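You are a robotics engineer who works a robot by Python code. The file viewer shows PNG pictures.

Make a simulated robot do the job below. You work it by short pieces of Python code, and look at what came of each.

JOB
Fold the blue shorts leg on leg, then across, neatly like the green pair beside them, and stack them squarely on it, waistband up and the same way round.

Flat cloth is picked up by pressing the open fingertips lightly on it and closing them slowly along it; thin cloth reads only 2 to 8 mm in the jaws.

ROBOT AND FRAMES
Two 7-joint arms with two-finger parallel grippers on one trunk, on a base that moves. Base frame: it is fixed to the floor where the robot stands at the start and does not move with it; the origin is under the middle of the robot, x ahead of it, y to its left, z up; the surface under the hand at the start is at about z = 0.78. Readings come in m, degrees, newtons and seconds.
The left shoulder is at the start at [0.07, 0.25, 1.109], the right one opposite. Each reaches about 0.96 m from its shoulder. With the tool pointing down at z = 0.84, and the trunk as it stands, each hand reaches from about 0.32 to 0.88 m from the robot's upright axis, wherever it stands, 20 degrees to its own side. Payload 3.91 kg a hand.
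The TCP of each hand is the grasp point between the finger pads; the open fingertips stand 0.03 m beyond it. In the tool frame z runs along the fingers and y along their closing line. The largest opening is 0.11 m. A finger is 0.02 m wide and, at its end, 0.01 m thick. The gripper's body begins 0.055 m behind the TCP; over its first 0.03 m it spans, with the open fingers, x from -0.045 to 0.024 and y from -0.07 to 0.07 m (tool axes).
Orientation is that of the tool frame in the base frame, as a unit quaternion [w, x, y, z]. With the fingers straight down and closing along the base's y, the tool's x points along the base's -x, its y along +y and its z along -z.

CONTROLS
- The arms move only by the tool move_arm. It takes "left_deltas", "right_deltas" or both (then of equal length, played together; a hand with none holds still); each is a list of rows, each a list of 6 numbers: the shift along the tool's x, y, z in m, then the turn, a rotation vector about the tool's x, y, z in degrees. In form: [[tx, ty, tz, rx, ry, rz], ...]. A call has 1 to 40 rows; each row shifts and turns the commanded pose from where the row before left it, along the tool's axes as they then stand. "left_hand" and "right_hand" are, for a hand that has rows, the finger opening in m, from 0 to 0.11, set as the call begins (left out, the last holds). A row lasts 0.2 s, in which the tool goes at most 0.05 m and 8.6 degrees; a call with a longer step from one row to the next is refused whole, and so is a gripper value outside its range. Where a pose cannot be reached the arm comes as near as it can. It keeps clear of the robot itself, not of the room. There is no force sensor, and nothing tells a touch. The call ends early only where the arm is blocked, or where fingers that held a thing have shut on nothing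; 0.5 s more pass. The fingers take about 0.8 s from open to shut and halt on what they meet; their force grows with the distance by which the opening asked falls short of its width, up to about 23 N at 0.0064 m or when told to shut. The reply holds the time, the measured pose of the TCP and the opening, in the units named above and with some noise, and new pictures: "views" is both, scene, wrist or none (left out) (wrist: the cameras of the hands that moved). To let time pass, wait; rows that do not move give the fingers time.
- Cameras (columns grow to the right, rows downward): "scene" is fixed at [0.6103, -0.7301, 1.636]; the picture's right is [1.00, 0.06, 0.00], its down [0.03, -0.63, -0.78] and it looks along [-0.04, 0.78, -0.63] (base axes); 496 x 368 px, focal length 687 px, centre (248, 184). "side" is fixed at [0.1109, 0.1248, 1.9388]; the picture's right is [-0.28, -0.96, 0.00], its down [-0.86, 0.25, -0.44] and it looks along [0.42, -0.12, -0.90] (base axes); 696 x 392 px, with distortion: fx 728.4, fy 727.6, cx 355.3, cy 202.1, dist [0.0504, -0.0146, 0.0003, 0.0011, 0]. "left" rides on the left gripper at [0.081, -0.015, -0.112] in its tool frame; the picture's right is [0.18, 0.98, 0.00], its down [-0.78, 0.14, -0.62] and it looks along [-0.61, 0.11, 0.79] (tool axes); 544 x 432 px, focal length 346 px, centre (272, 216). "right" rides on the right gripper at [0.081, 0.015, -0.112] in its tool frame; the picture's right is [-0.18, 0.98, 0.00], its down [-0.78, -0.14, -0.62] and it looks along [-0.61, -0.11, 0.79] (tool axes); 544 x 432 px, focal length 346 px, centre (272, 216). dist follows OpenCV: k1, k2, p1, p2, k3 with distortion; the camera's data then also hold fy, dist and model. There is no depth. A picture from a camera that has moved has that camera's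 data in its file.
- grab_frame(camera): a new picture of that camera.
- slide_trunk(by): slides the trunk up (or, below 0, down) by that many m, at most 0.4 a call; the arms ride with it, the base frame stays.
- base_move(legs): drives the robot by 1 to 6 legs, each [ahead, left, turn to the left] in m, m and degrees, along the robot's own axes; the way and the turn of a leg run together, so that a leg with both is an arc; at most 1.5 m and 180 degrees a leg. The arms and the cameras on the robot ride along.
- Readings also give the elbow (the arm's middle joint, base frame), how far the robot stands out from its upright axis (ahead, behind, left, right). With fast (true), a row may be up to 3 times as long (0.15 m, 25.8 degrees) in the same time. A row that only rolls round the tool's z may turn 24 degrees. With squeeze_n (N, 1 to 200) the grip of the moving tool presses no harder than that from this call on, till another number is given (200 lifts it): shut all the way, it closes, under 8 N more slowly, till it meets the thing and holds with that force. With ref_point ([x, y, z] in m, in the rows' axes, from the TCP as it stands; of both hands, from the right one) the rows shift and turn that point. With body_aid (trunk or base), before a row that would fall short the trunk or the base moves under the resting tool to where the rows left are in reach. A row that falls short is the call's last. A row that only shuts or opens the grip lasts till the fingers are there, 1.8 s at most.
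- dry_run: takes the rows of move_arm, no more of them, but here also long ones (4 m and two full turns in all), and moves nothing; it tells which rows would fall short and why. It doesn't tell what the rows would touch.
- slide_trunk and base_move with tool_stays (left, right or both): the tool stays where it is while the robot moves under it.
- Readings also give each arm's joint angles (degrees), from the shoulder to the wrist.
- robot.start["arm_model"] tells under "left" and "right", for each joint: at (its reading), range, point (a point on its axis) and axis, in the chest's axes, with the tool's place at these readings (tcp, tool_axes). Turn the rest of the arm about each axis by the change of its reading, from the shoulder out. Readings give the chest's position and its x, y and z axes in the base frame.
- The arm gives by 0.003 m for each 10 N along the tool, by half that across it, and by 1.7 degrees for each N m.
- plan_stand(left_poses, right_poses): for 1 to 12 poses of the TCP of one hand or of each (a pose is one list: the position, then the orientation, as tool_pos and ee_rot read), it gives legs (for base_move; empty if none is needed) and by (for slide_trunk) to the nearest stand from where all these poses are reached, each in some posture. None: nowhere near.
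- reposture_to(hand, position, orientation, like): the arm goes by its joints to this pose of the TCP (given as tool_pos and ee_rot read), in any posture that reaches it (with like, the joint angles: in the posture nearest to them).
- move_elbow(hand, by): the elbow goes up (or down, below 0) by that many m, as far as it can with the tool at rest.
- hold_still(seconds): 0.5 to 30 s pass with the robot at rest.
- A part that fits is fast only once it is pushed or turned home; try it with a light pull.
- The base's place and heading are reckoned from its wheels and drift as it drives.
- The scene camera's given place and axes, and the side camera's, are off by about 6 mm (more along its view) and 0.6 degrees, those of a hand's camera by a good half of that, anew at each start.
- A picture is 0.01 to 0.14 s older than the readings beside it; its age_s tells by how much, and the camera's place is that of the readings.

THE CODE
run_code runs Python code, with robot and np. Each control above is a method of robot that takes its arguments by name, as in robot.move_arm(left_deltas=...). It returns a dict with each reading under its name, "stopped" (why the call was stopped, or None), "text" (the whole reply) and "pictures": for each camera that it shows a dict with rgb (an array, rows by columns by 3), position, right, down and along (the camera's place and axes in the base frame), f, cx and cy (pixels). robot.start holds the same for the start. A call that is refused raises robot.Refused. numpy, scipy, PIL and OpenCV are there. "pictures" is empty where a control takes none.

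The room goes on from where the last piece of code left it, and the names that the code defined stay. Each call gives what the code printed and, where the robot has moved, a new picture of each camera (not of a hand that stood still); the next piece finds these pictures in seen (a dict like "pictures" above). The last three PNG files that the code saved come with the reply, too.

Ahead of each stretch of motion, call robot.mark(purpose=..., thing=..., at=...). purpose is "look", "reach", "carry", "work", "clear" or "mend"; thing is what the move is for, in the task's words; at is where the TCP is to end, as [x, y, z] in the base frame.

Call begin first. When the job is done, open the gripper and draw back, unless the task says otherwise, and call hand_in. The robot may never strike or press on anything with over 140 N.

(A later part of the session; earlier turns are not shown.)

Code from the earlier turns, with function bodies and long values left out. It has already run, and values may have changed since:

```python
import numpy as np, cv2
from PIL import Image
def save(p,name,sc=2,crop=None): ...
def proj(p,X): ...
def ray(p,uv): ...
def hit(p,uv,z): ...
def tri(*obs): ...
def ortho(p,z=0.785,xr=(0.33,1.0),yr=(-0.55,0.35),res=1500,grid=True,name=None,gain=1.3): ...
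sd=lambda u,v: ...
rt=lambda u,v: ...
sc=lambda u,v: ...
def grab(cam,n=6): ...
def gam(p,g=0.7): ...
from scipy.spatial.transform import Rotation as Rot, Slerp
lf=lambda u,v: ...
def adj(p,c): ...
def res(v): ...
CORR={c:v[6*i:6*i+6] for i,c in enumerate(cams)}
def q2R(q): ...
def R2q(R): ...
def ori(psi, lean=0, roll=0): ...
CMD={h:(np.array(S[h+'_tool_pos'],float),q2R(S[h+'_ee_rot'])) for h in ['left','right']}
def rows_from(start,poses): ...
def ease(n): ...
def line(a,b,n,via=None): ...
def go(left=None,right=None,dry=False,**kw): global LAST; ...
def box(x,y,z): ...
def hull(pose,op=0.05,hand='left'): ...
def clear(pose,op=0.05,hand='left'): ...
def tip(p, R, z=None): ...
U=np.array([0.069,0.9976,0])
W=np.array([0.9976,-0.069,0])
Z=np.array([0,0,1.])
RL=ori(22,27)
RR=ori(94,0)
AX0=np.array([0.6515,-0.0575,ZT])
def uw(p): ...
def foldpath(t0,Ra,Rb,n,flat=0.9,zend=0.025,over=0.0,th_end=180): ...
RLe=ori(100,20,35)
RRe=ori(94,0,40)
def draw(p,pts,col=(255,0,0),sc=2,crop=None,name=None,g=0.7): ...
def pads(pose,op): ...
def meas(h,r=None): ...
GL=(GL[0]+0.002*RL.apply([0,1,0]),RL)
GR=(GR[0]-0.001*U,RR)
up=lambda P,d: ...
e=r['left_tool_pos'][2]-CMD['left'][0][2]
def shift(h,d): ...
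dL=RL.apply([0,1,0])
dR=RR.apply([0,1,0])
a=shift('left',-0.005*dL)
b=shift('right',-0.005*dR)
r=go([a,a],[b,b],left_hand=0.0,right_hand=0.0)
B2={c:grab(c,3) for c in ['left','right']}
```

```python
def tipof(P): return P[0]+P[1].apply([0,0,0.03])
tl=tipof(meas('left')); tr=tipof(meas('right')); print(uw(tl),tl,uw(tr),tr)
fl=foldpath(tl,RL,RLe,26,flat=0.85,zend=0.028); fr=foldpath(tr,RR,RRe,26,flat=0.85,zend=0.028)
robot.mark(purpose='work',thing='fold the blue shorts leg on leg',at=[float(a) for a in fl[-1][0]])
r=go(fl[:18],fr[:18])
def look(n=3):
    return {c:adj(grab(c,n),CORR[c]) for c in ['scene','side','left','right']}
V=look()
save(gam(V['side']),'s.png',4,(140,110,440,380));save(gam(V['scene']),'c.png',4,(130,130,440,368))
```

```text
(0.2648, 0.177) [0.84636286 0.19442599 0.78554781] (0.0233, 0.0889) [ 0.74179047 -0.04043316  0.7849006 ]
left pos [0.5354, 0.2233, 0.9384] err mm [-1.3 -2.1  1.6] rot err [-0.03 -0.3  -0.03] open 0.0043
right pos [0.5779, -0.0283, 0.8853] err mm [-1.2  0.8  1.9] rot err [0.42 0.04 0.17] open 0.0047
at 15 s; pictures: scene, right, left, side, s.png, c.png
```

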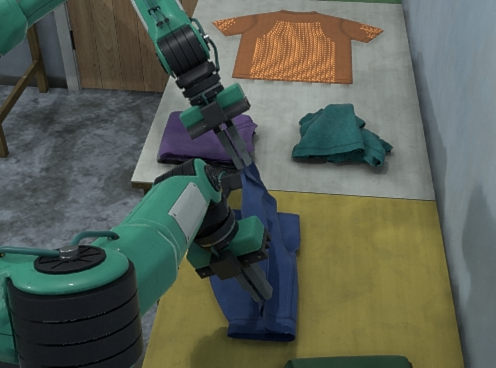

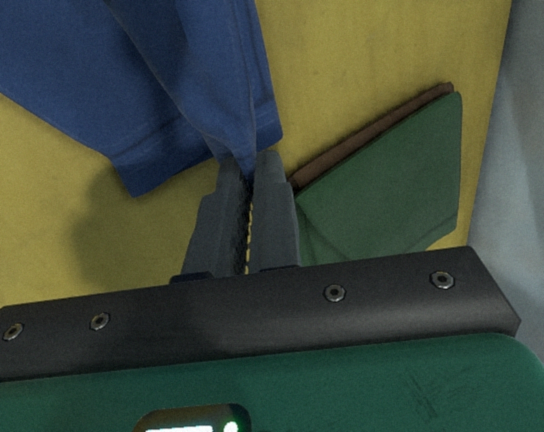

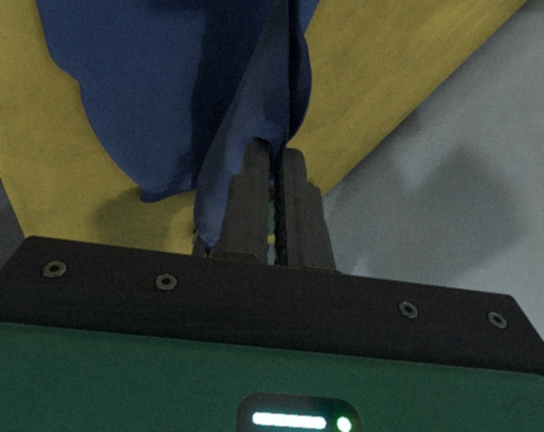

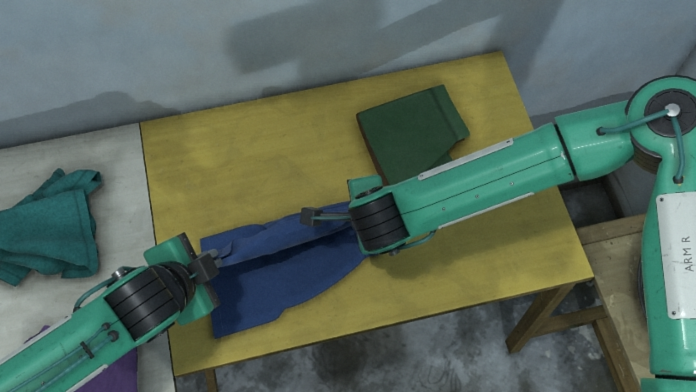

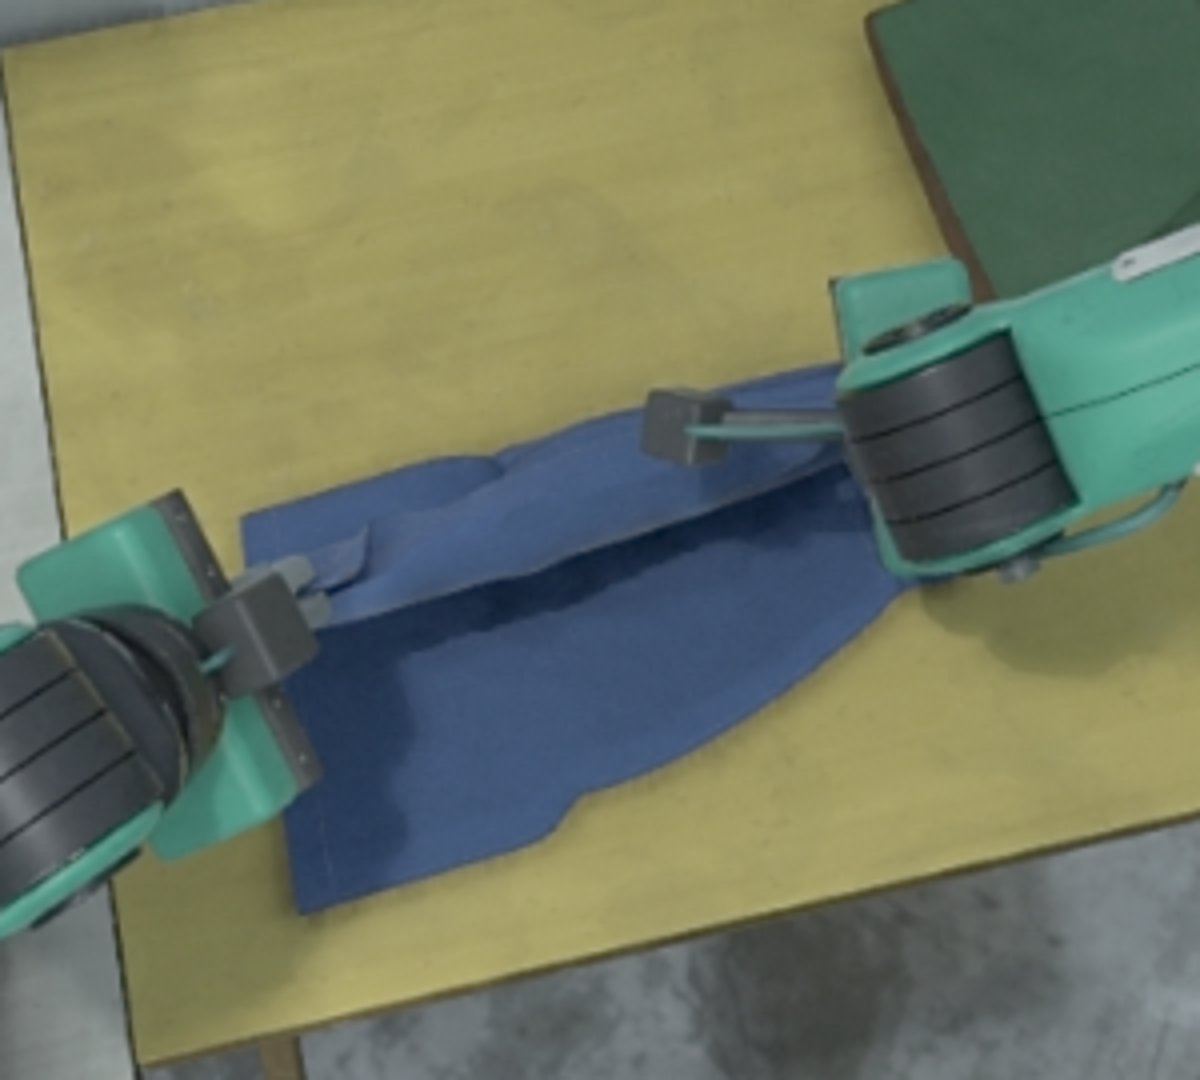

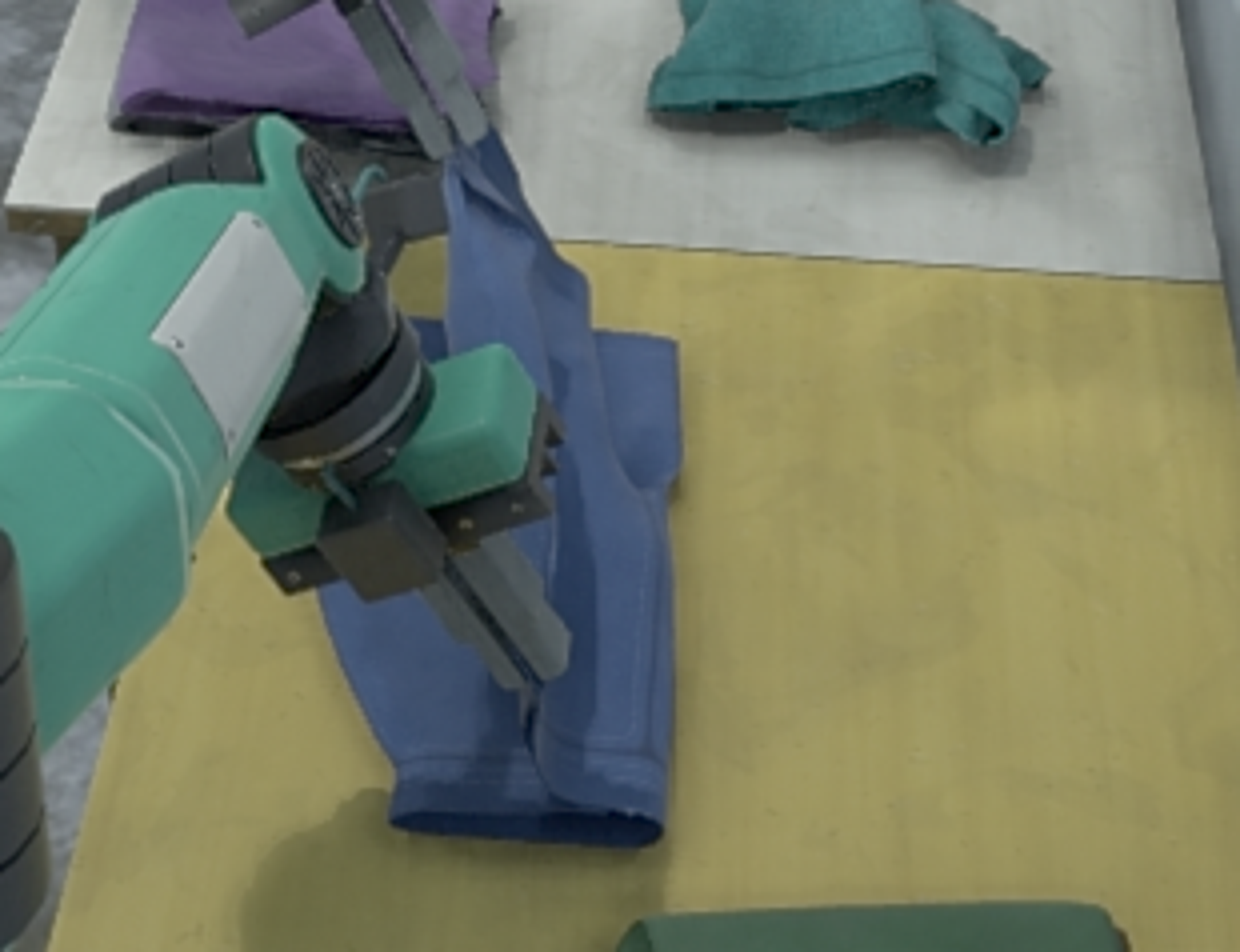

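```python
s4=lambda u,v:np.array([140+u/4,110+v/4])-0.375
c4=lambda u,v:np.array([130+u/4,130+v/4])-0.375
print(tri((V['side'],s4(365,527)),(V['scene'],c4(585,275))))
V1=V
save(gam(V['left'],0.5),'l.png',4,(130,0,400,260))
ortho(V['side'],z=0.785,name='o1.png',xr=(0.4,0.92),yr=(-0.35,0.32),res=2000)
save(gam(V['right']),'r.png',4,(260,50,500,290))
for u,v_ in [(300,912),(243,517)]: print(uw(hit(V['side'],s4(u,v_),0.785)))
```

```text
(array([0.5984, 0.1872, 0.8623]), [[-1.9, -2.8], [-2.7, 1.5]])
(0.2925, -0.2021)
(0.2952, -0.0258)
at 15 s; pictures: l.png, o1.png, r.png
```

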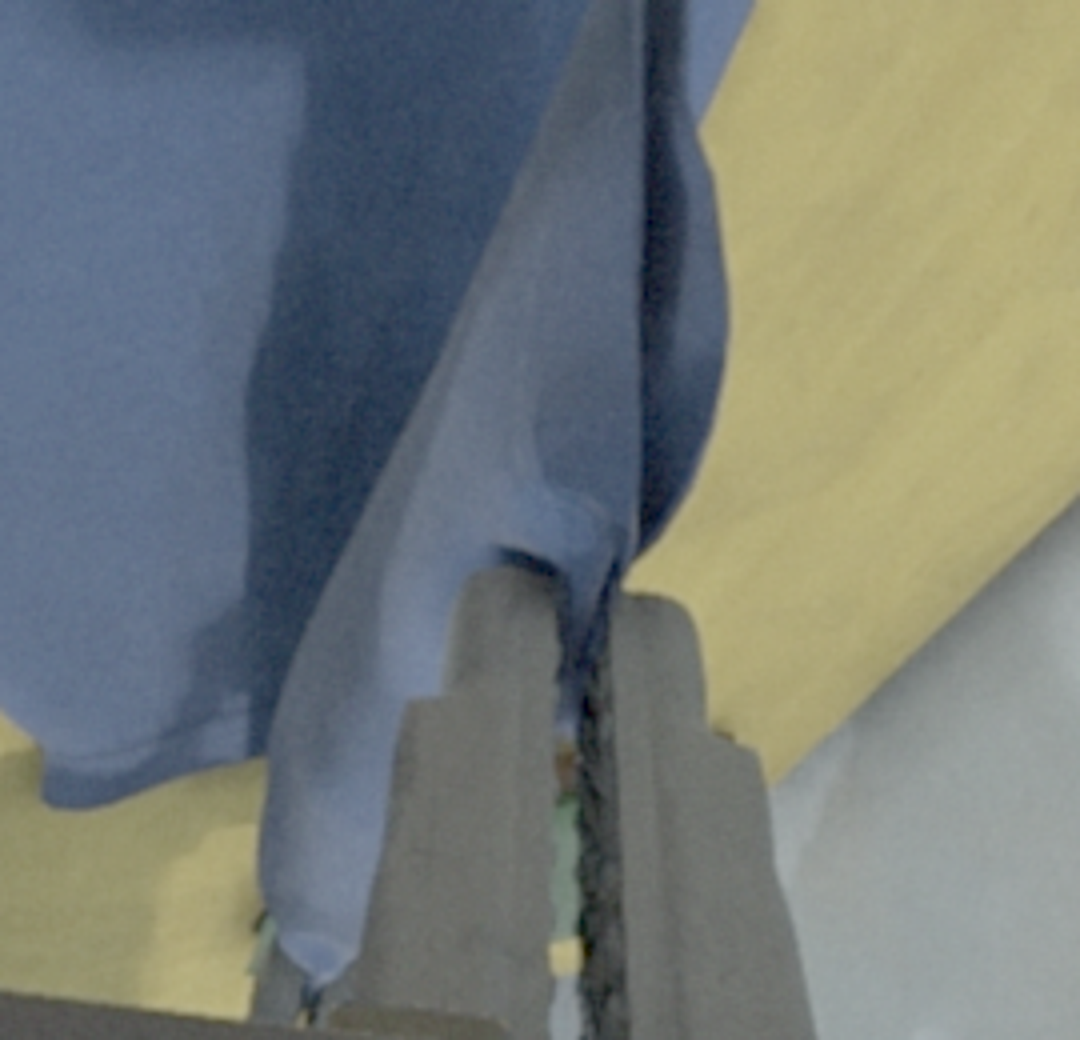

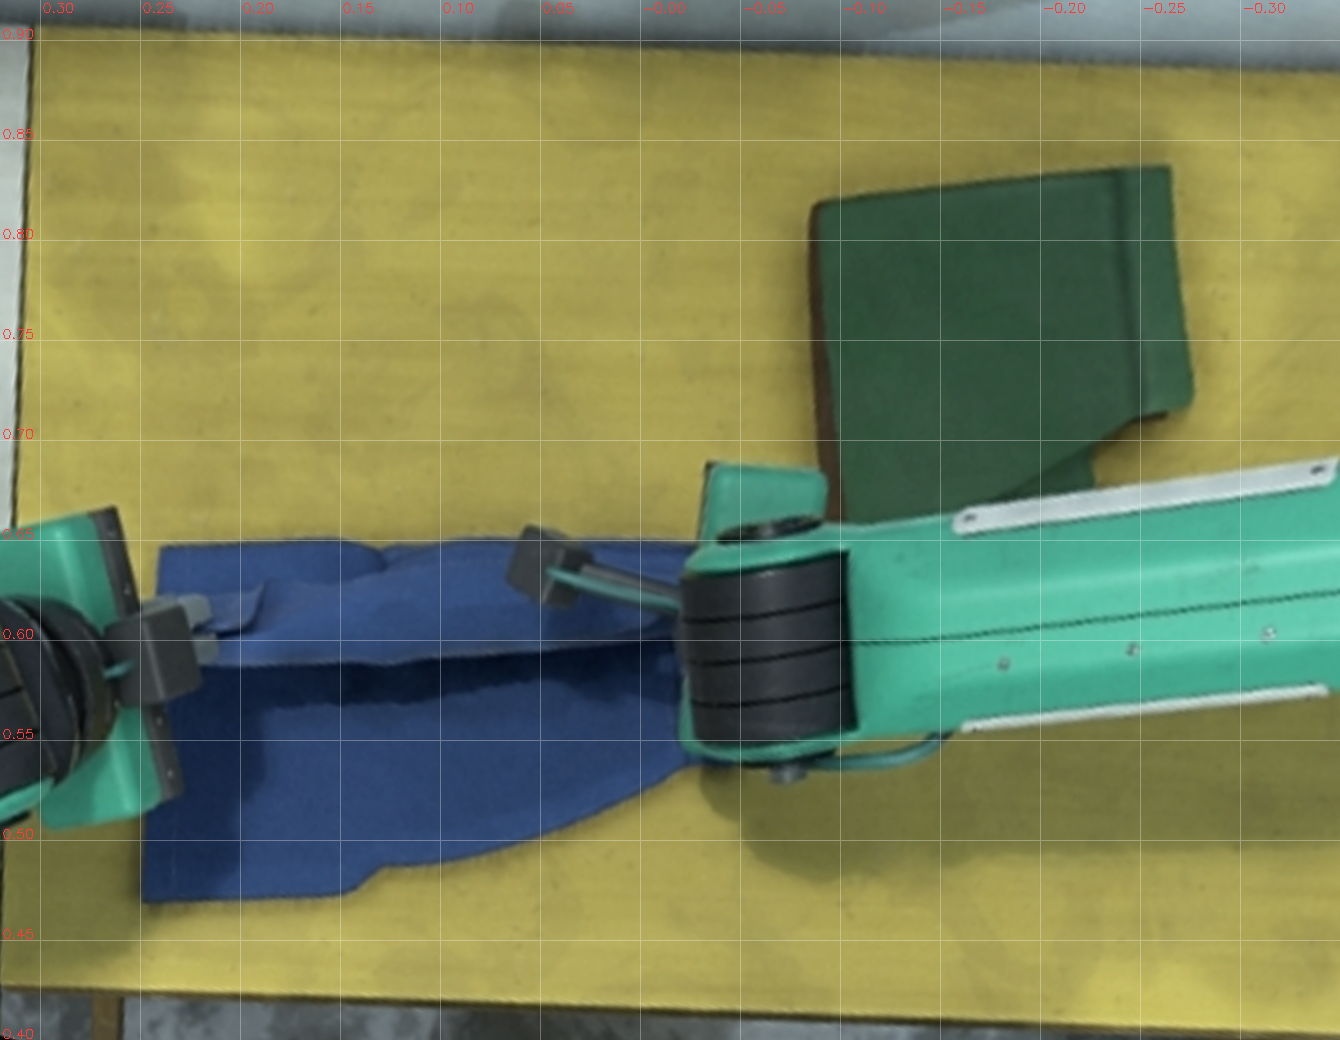

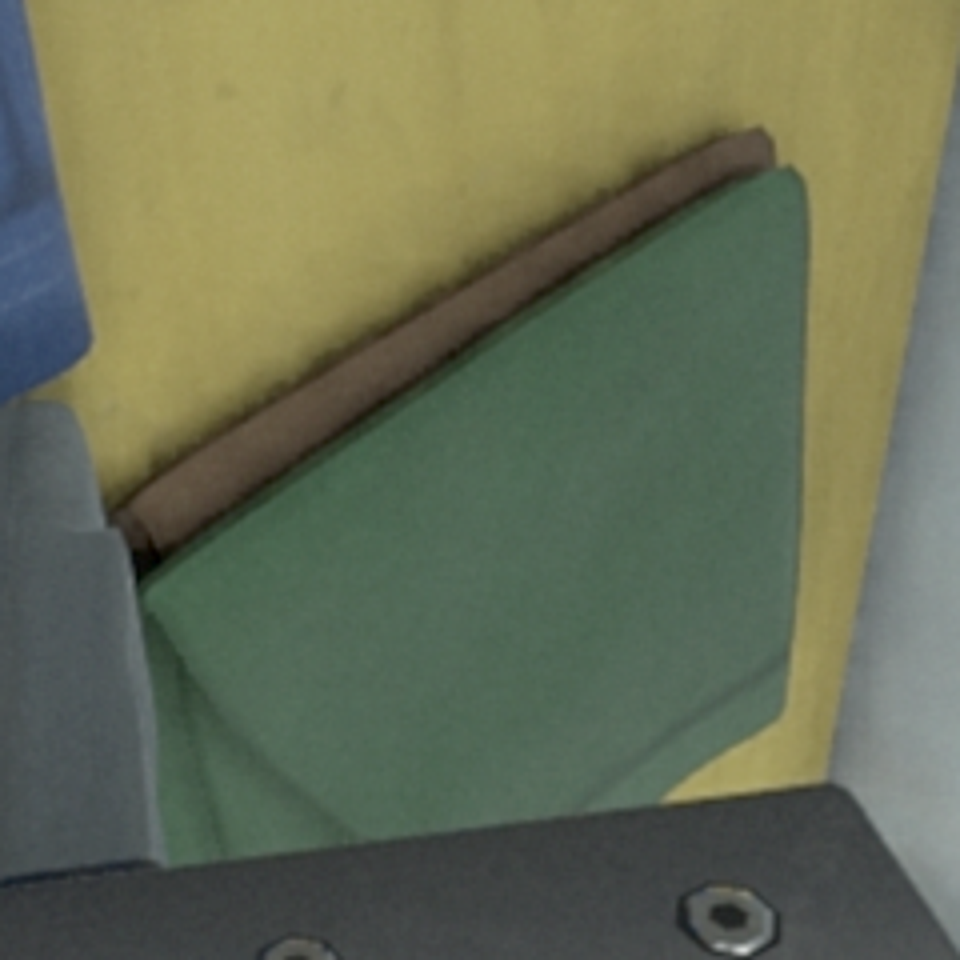

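```python
fl2=[(p+0.004*U*(i+1)/8,R) for i,(p,R) in enumerate(fl[18:])]
fr2=[(p-0.002*U*(i+1)/8,R) for i,(p,R) in enumerate(fr[18:])]
r=go(fl2,fr2)
V=look()
save(gam(V['side']),'s.png',4,(140,140,440,380));save(gam(V['scene']),'c.png',4,(130,150,400,368))
```

```text
left pos [0.4775, 0.2346, 0.8319] err mm [-1.8 -1.2  1.8] rot err [-0.27 -0.14 -0.37] open 0.004
right pos [0.5431, -0.0275, 0.8319] err mm [-1.9  1.3  1.9] rot err [0.26 0.05 0.21] open 0.0047
at 17 s; pictures: scene, right, left, side, s.png, c.png
```

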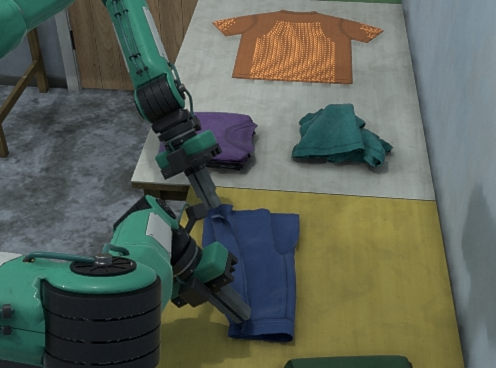

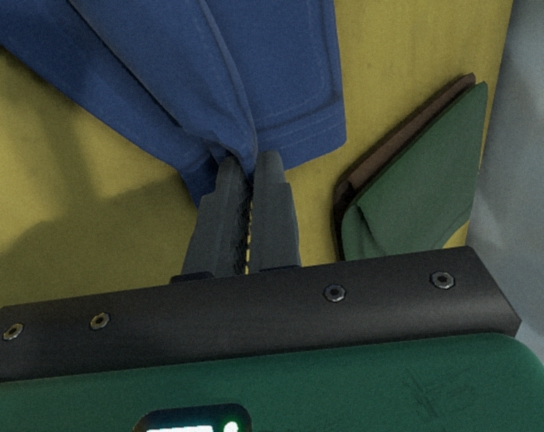

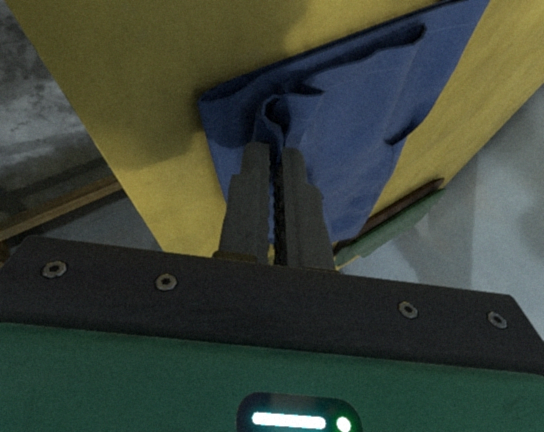

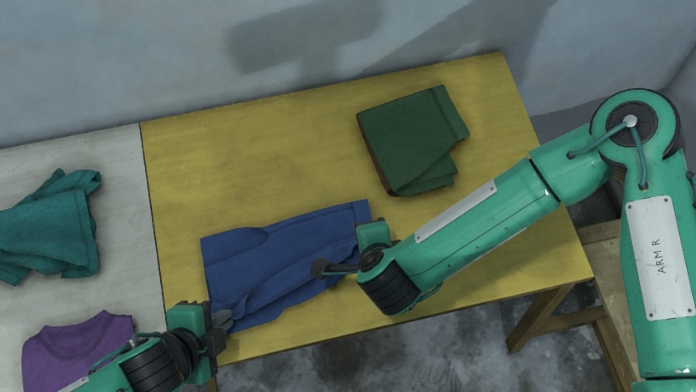

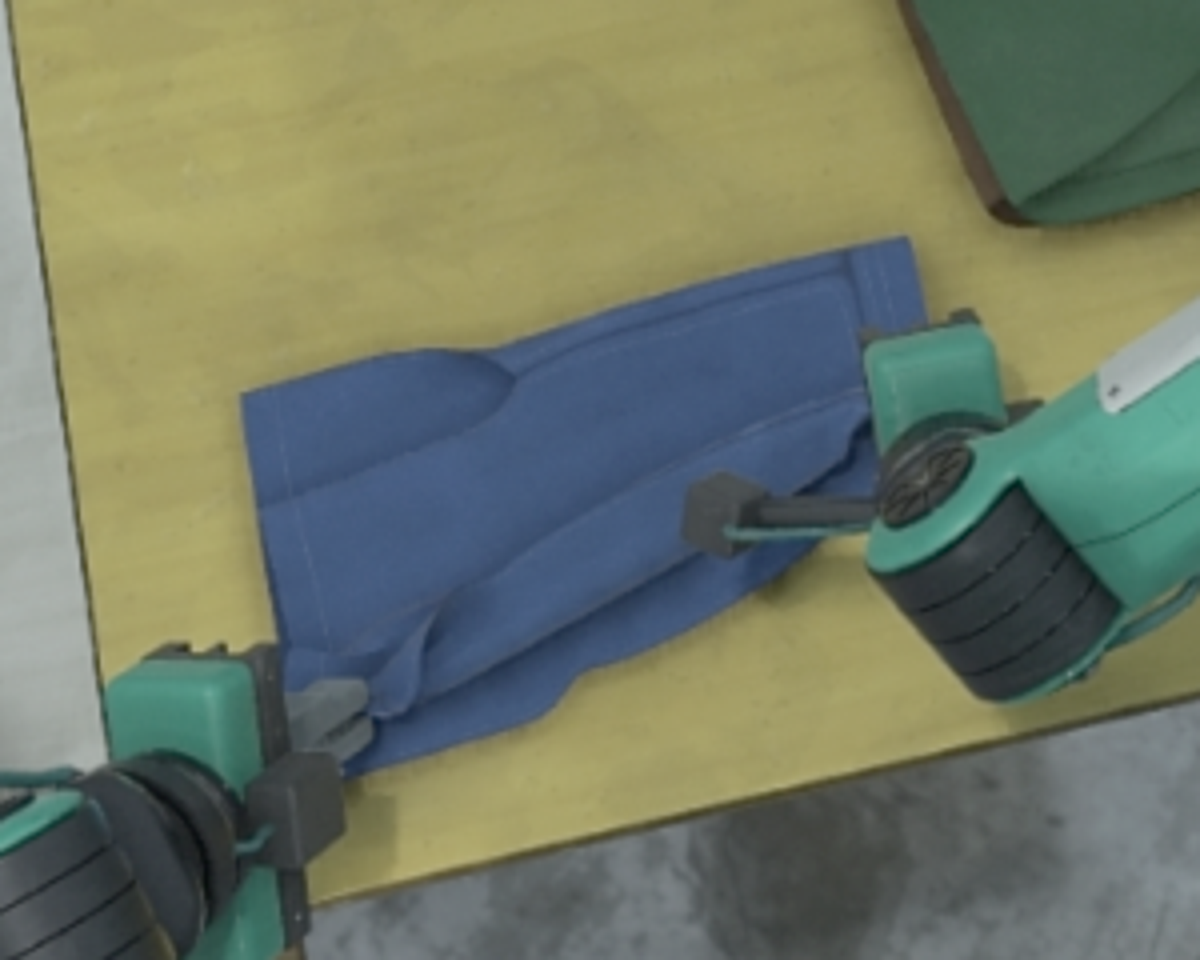

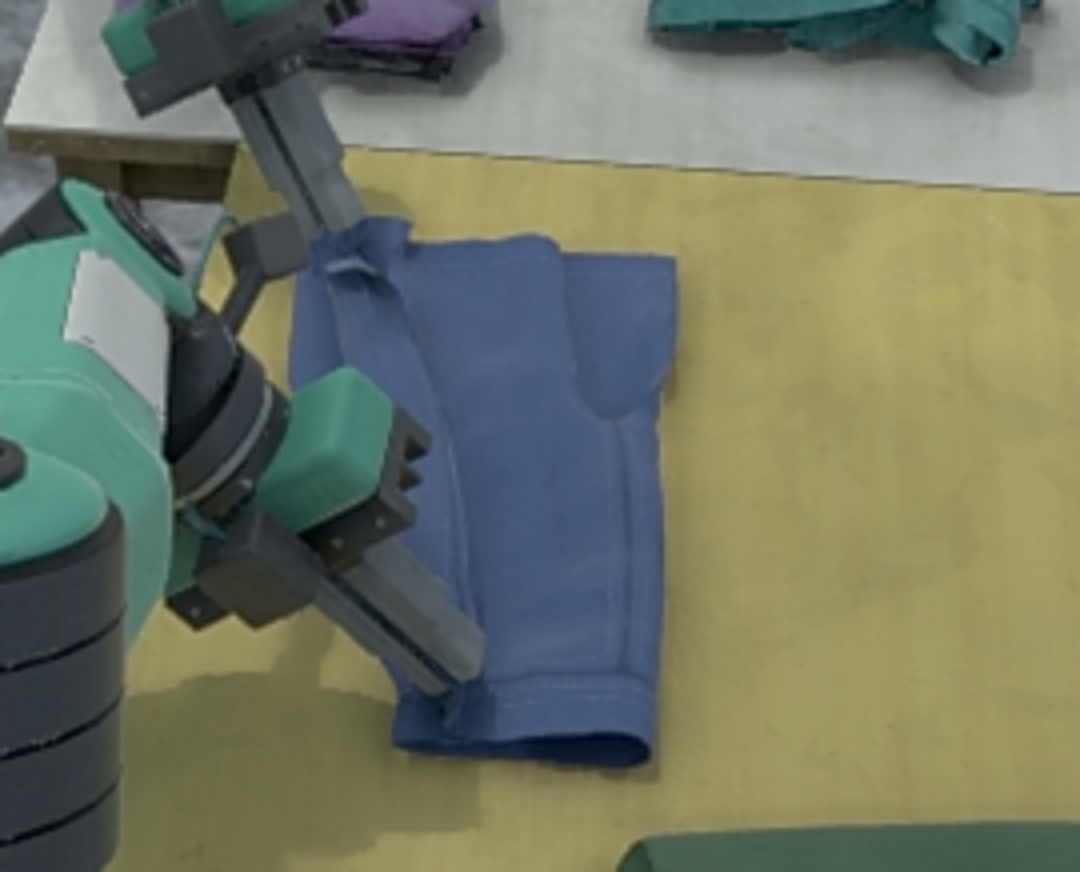

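```python
V2=V
ortho(V['side'],z=0.792,name='o1.png',xr=(0.42,0.72),yr=(-0.1,0.3),res=3200,gain=1.6)
ortho(V['scene'],z=0.792,name='o2.png',xr=(0.42,0.72),yr=(-0.1,0.3),res=3200,gain=1.6)
a=cv2.resize(gam(V['left'],0.55)[0:260,170:500],None,fx=3,fy=3,interpolation=cv2.INTER_CUBIC)
b=cv2.resize(gam(V['right'],0.55)[0:260,40:370],None,fx=3,fy=3,interpolation=cv2.INTER_CUBIC)
Image.fromarray(np.vstack([a,b])).save('h.png')
```

```text
at 17 s; pictures: o1.png, o2.png, h.png
```

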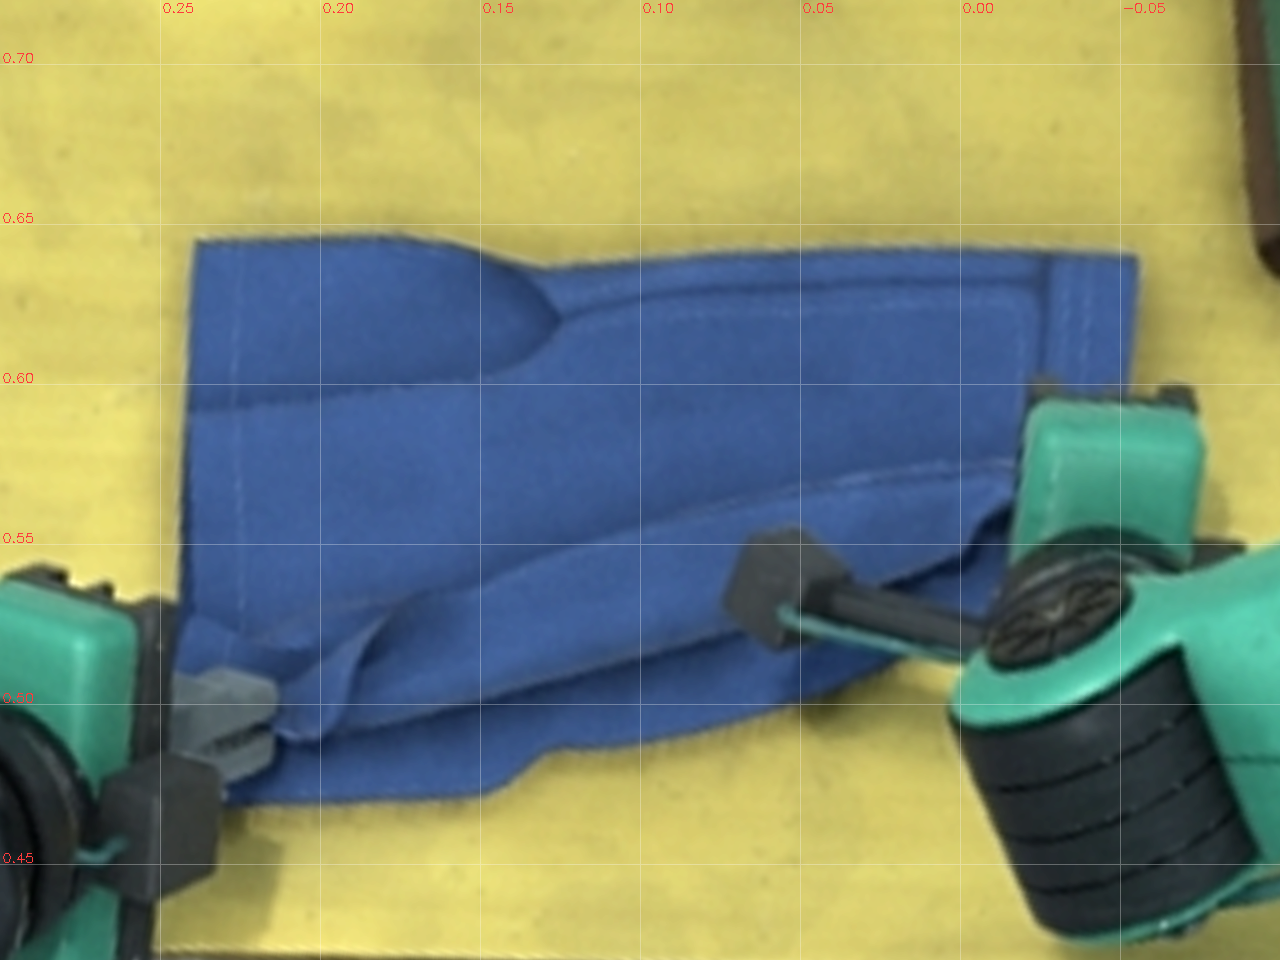

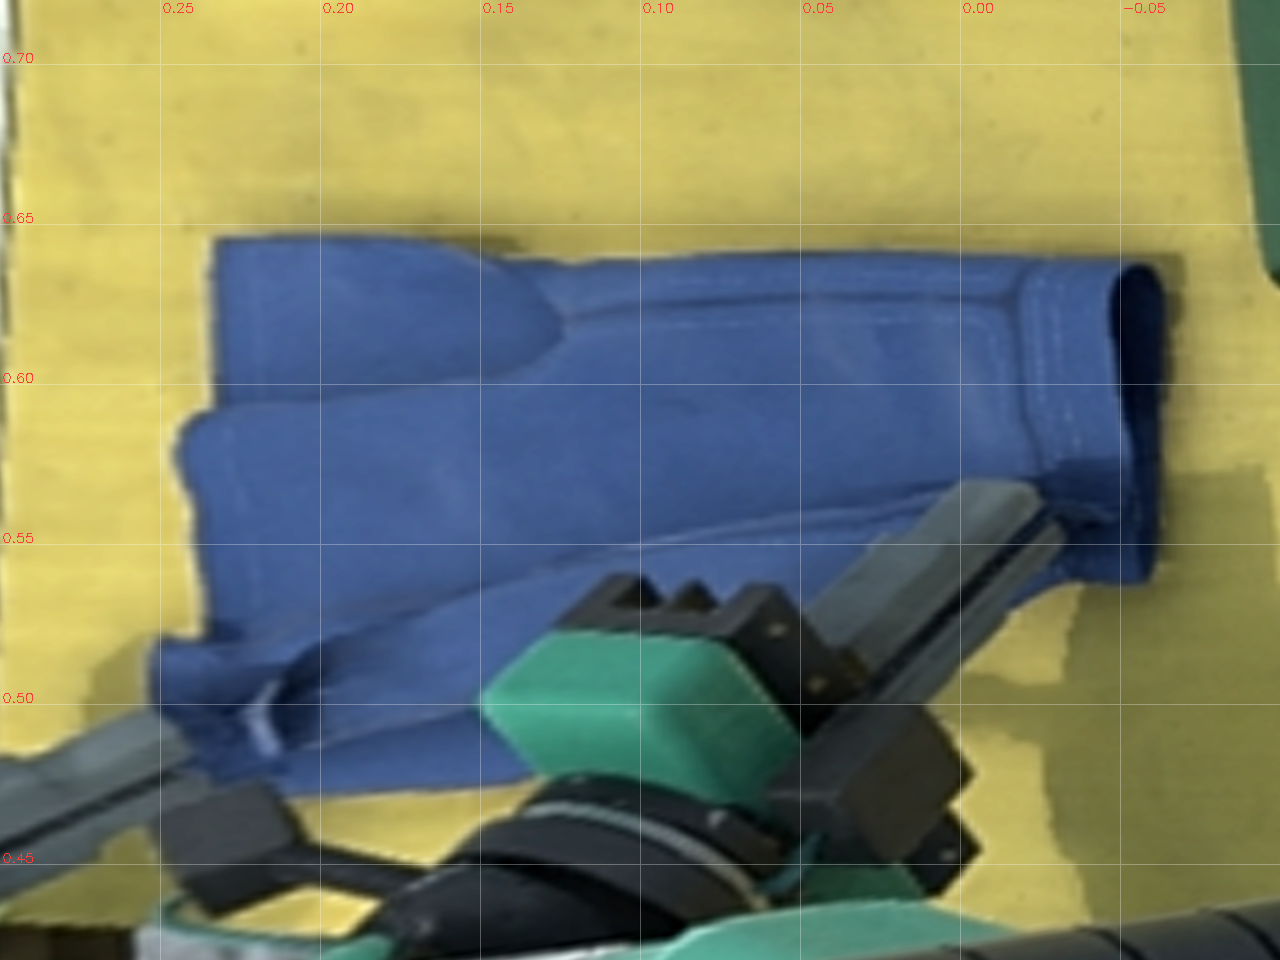

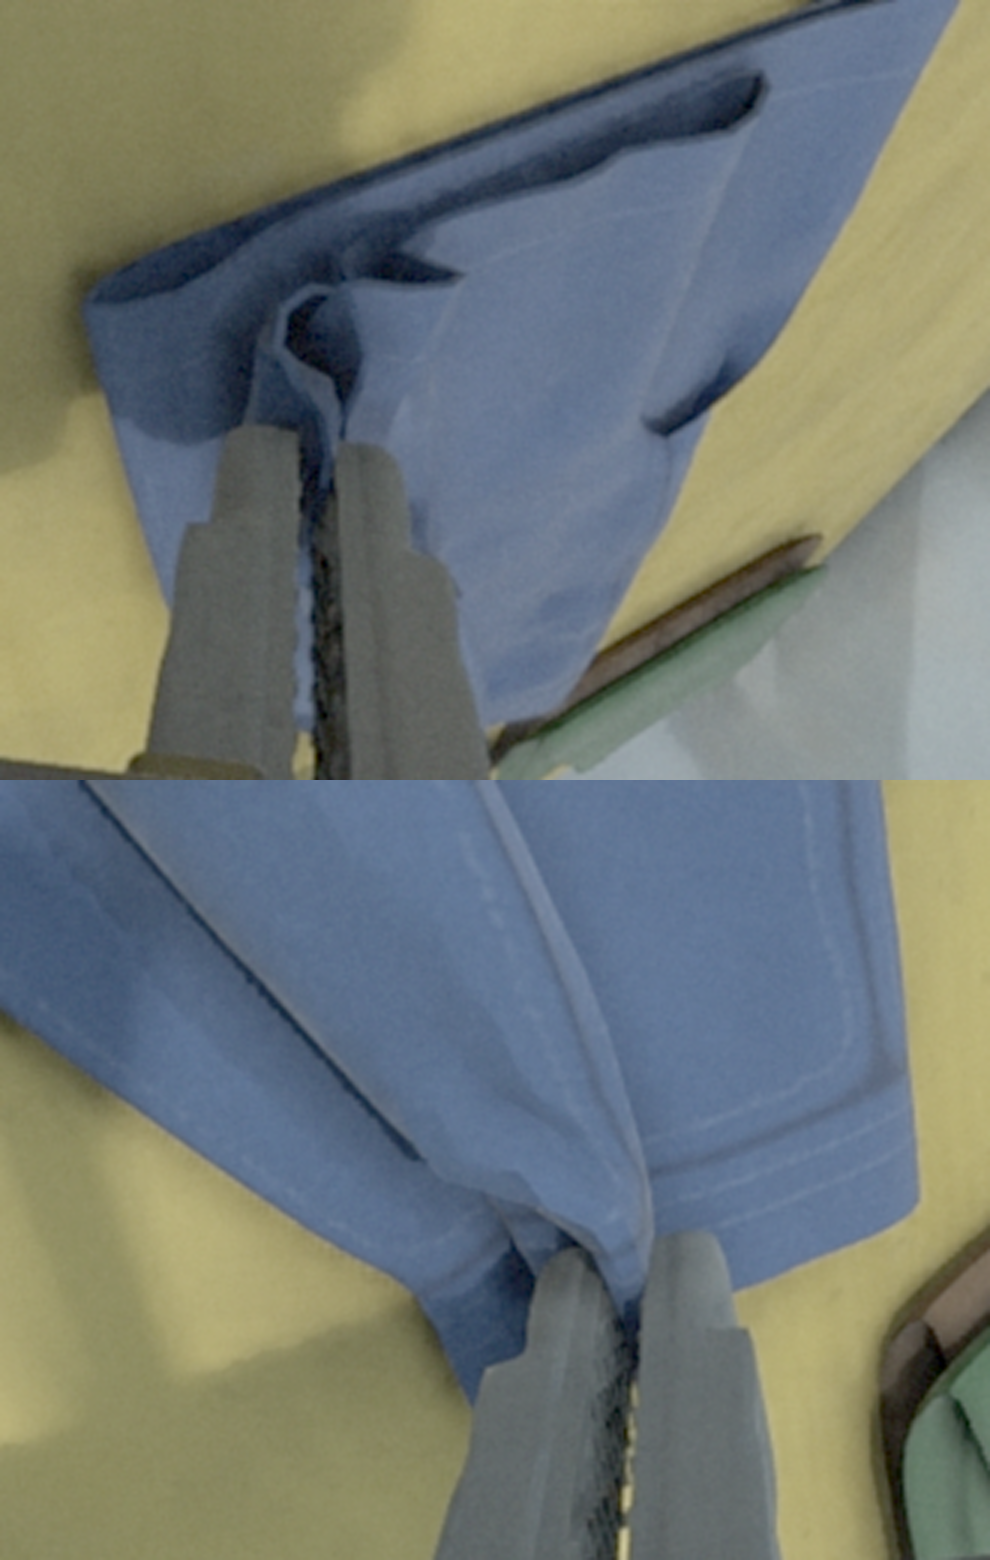

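```python
def at(u,w,h): return AX0+u*U+w*W+h*Z
RLm=ori(75,20,5); RRm=ori(94,0,5)
topL=tip(at(0.269,0.012,0.165),RLm); topR=tip(at(0.021,0.008,0.088),RRm)
robot.mark(purpose='mend',thing='upper leg of the blue shorts, laid too near',at=[float(a) for a in topL[0]])
r=go(line(CMD['left'],topL,12),line(CMD['right'],topR,12))
V=look()
def show(V):
    o1=ortho(V['side'],z=0.792,xr=(0.42,0.76),yr=(-0.1,0.3),res=2800,gain=1.6,name='o1.png')
    save(gam(V['scene']),'c.png',4,(150,110,420,368))
    a=cv2.resize(gam(V['left'],0.55)[0:270],None,fx=2,fy=2,interpolation=cv2.INTER_CUBIC)
    b=cv2.resize(gam(V['right'],0.55)[0:270],None,fx=2,fy=2,interpolation=cv2.INTER_CUBIC)
    Image.fromarray(np.vstack([a,b])).save('h.png')
show(V)
```

```text
left pos [0.6761, 0.2189, 0.9735] err mm [-0.9 -0.4  1.4] rot err [ 0.08 -0.4  -0.09] open 0.004
right pos [0.6581, -0.0379, 0.8985] err mm [-0.2 -1.   1.6] rot err [ 0.33 -0.2  -0.04] open 0.0047
at 21 s; pictures: scene, right, left, side, o1.png, c.png, h.png
```

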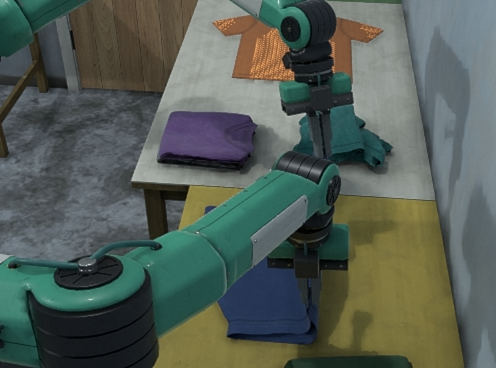

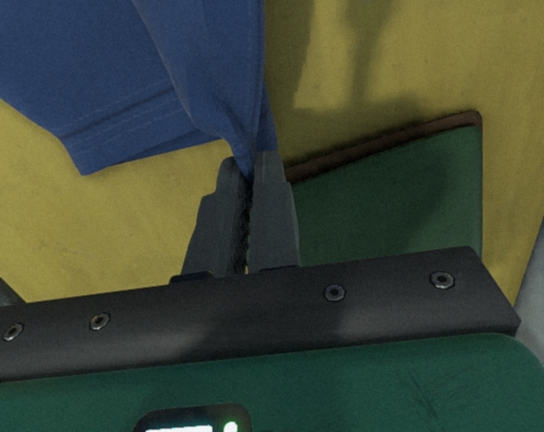

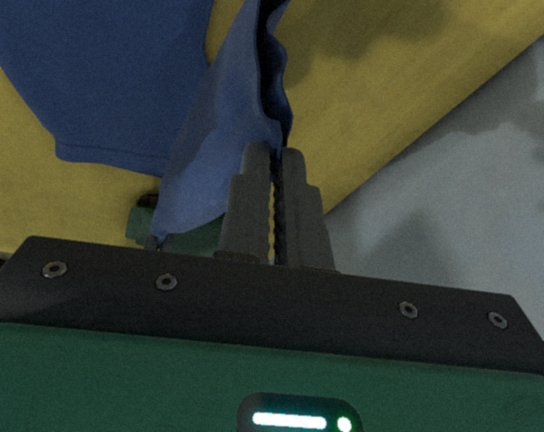

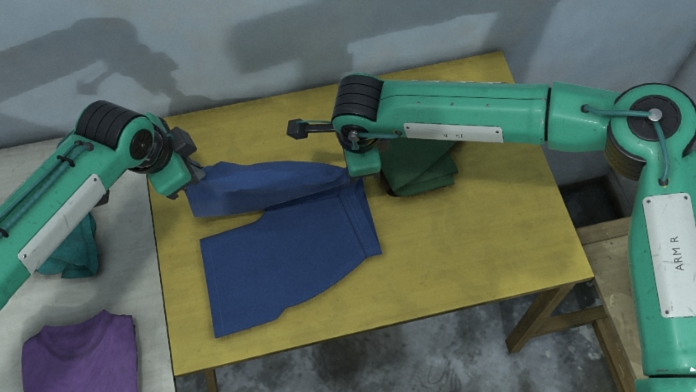

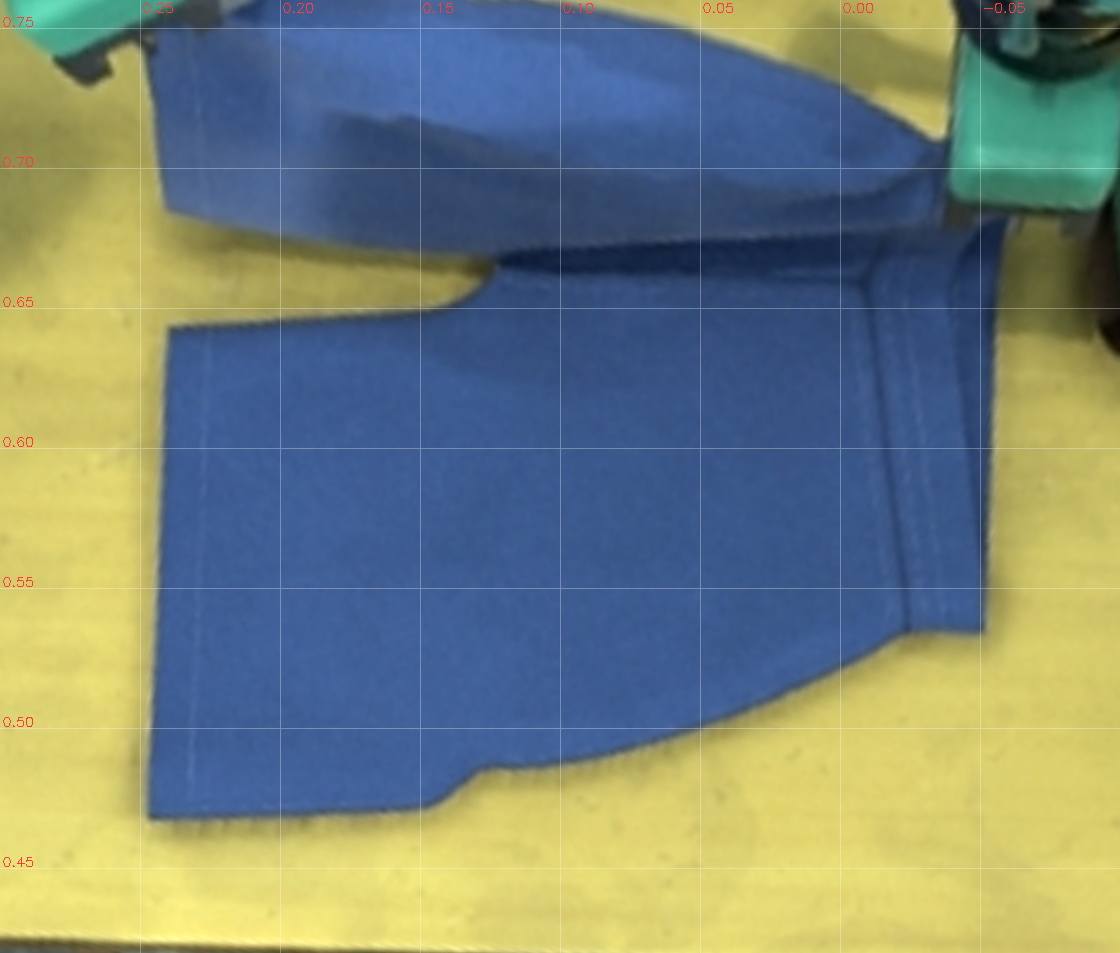

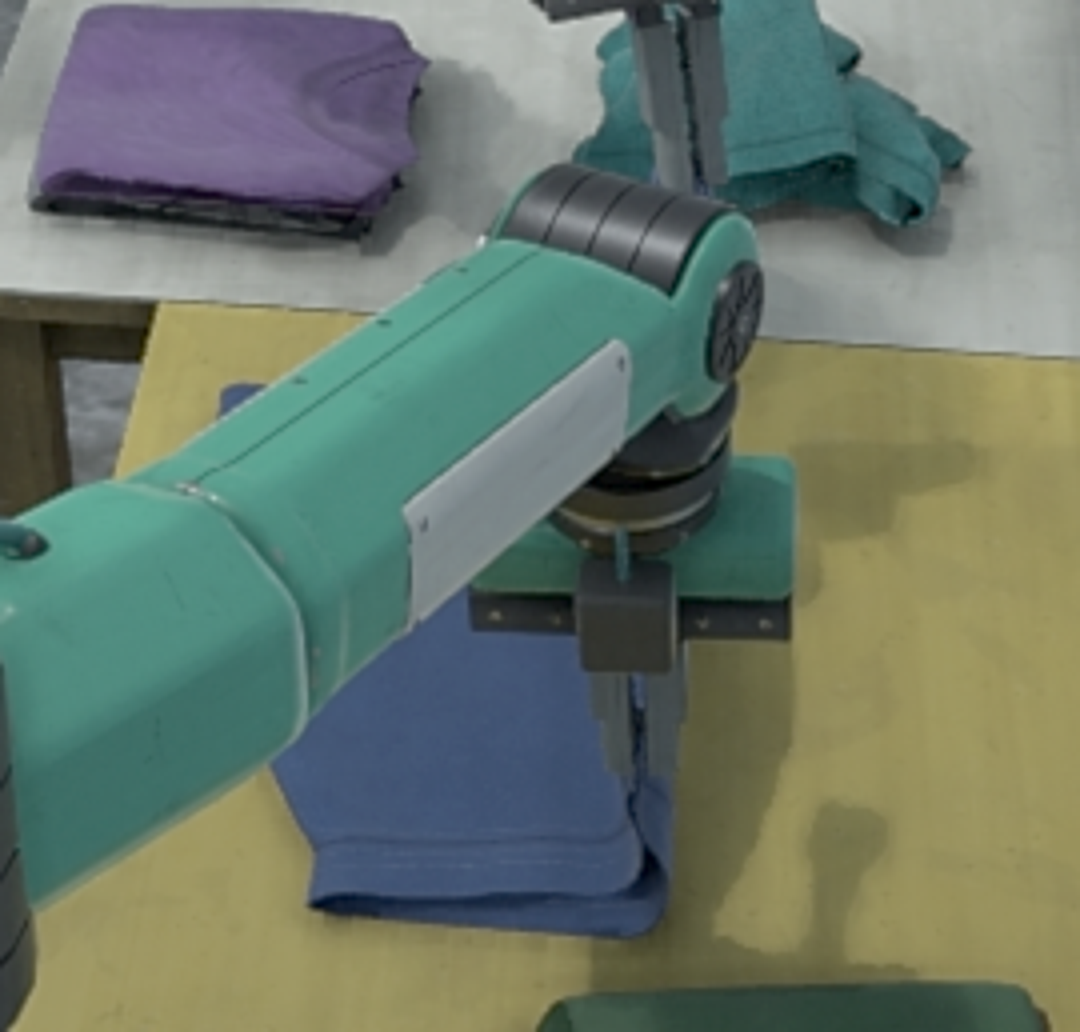

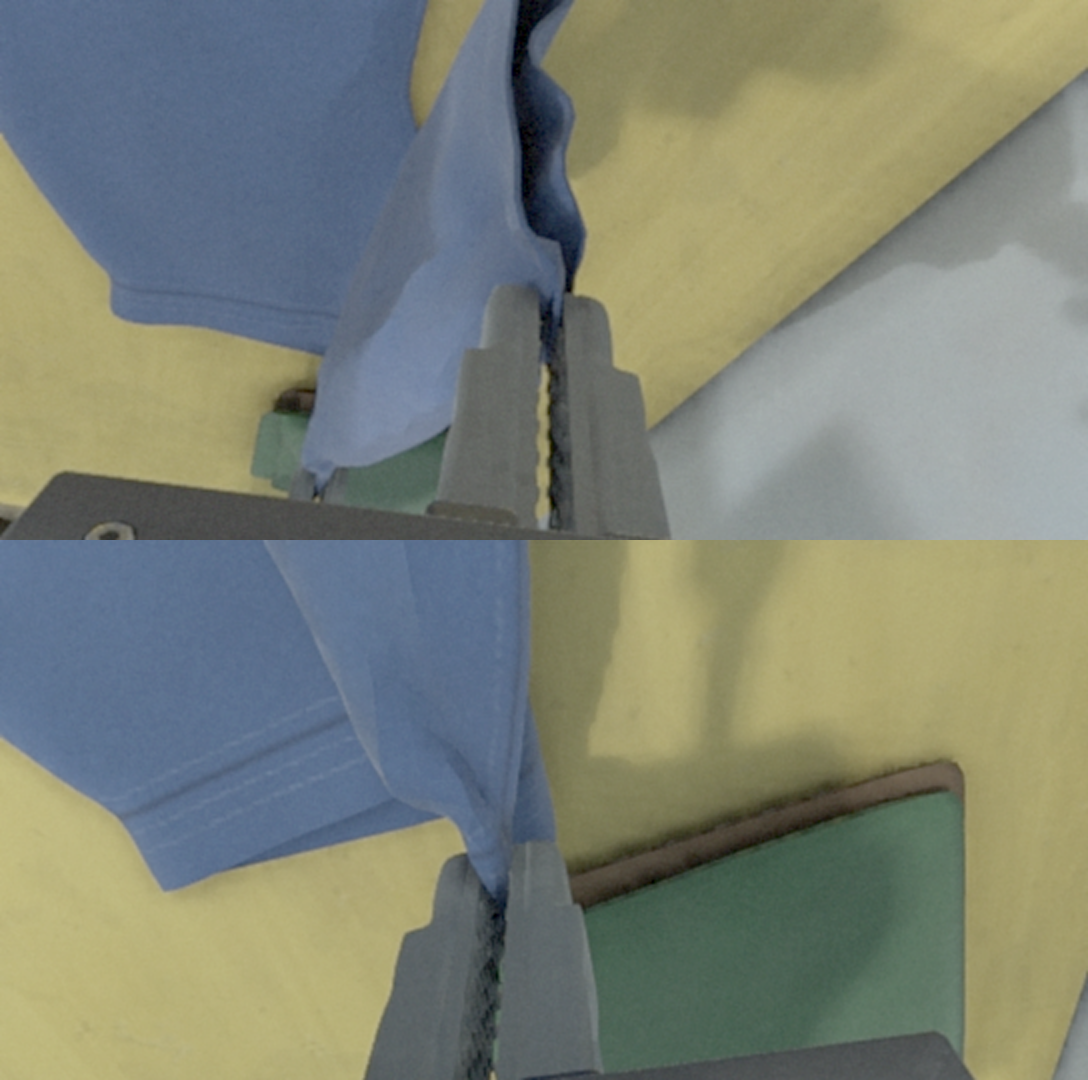

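```python
def poly(pts,Ra,Rb,n):
    pts=np.array(pts); d=np.r_[0,np.cumsum(np.linalg.norm(np.diff(pts,axis=0),axis=1))]; d/=d[-1]
    sl=Slerp([0,1],Rot.concatenate([Ra,Rb]))
    return [tip([np.interp(t,d,pts[:,k]) for k in range(3)],sl(min(t,1))) for t in ease(n)]
RLh=ori(85,20,20); RRh=ori(94,0,22)
a=poly([at(.269,.012,.165),at(.269,-.025,.156),at(.269,-.095,.088)],RLm,RLh,9)
b=poly([at(.021,.008,.088),at(.021,-.012,.08),at(.021,-.045,.052)],RRm,RRh,9)
robot.mark(purpose='work',thing='fold the blue shorts leg on leg',at=[float(x) for x in tip(at(.269,-.168,.025),RLe)[0]])
r=go(a,b); V=look(); show(V)
```

```text
left pos [0.5635, 0.2262, 0.8953] err mm [-1.3 -0.6  1.8] rot err [ 0.18 -0.05  0.02] open 0.004
right pos [0.5964, -0.0333, 0.8596] err mm [-0.4 -0.6  0.8] rot err [ 0.07 -0.02  0.22] open 0.0047
at 23 s; pictures: scene, right, left, side, o1.png, c.png, h.png
```

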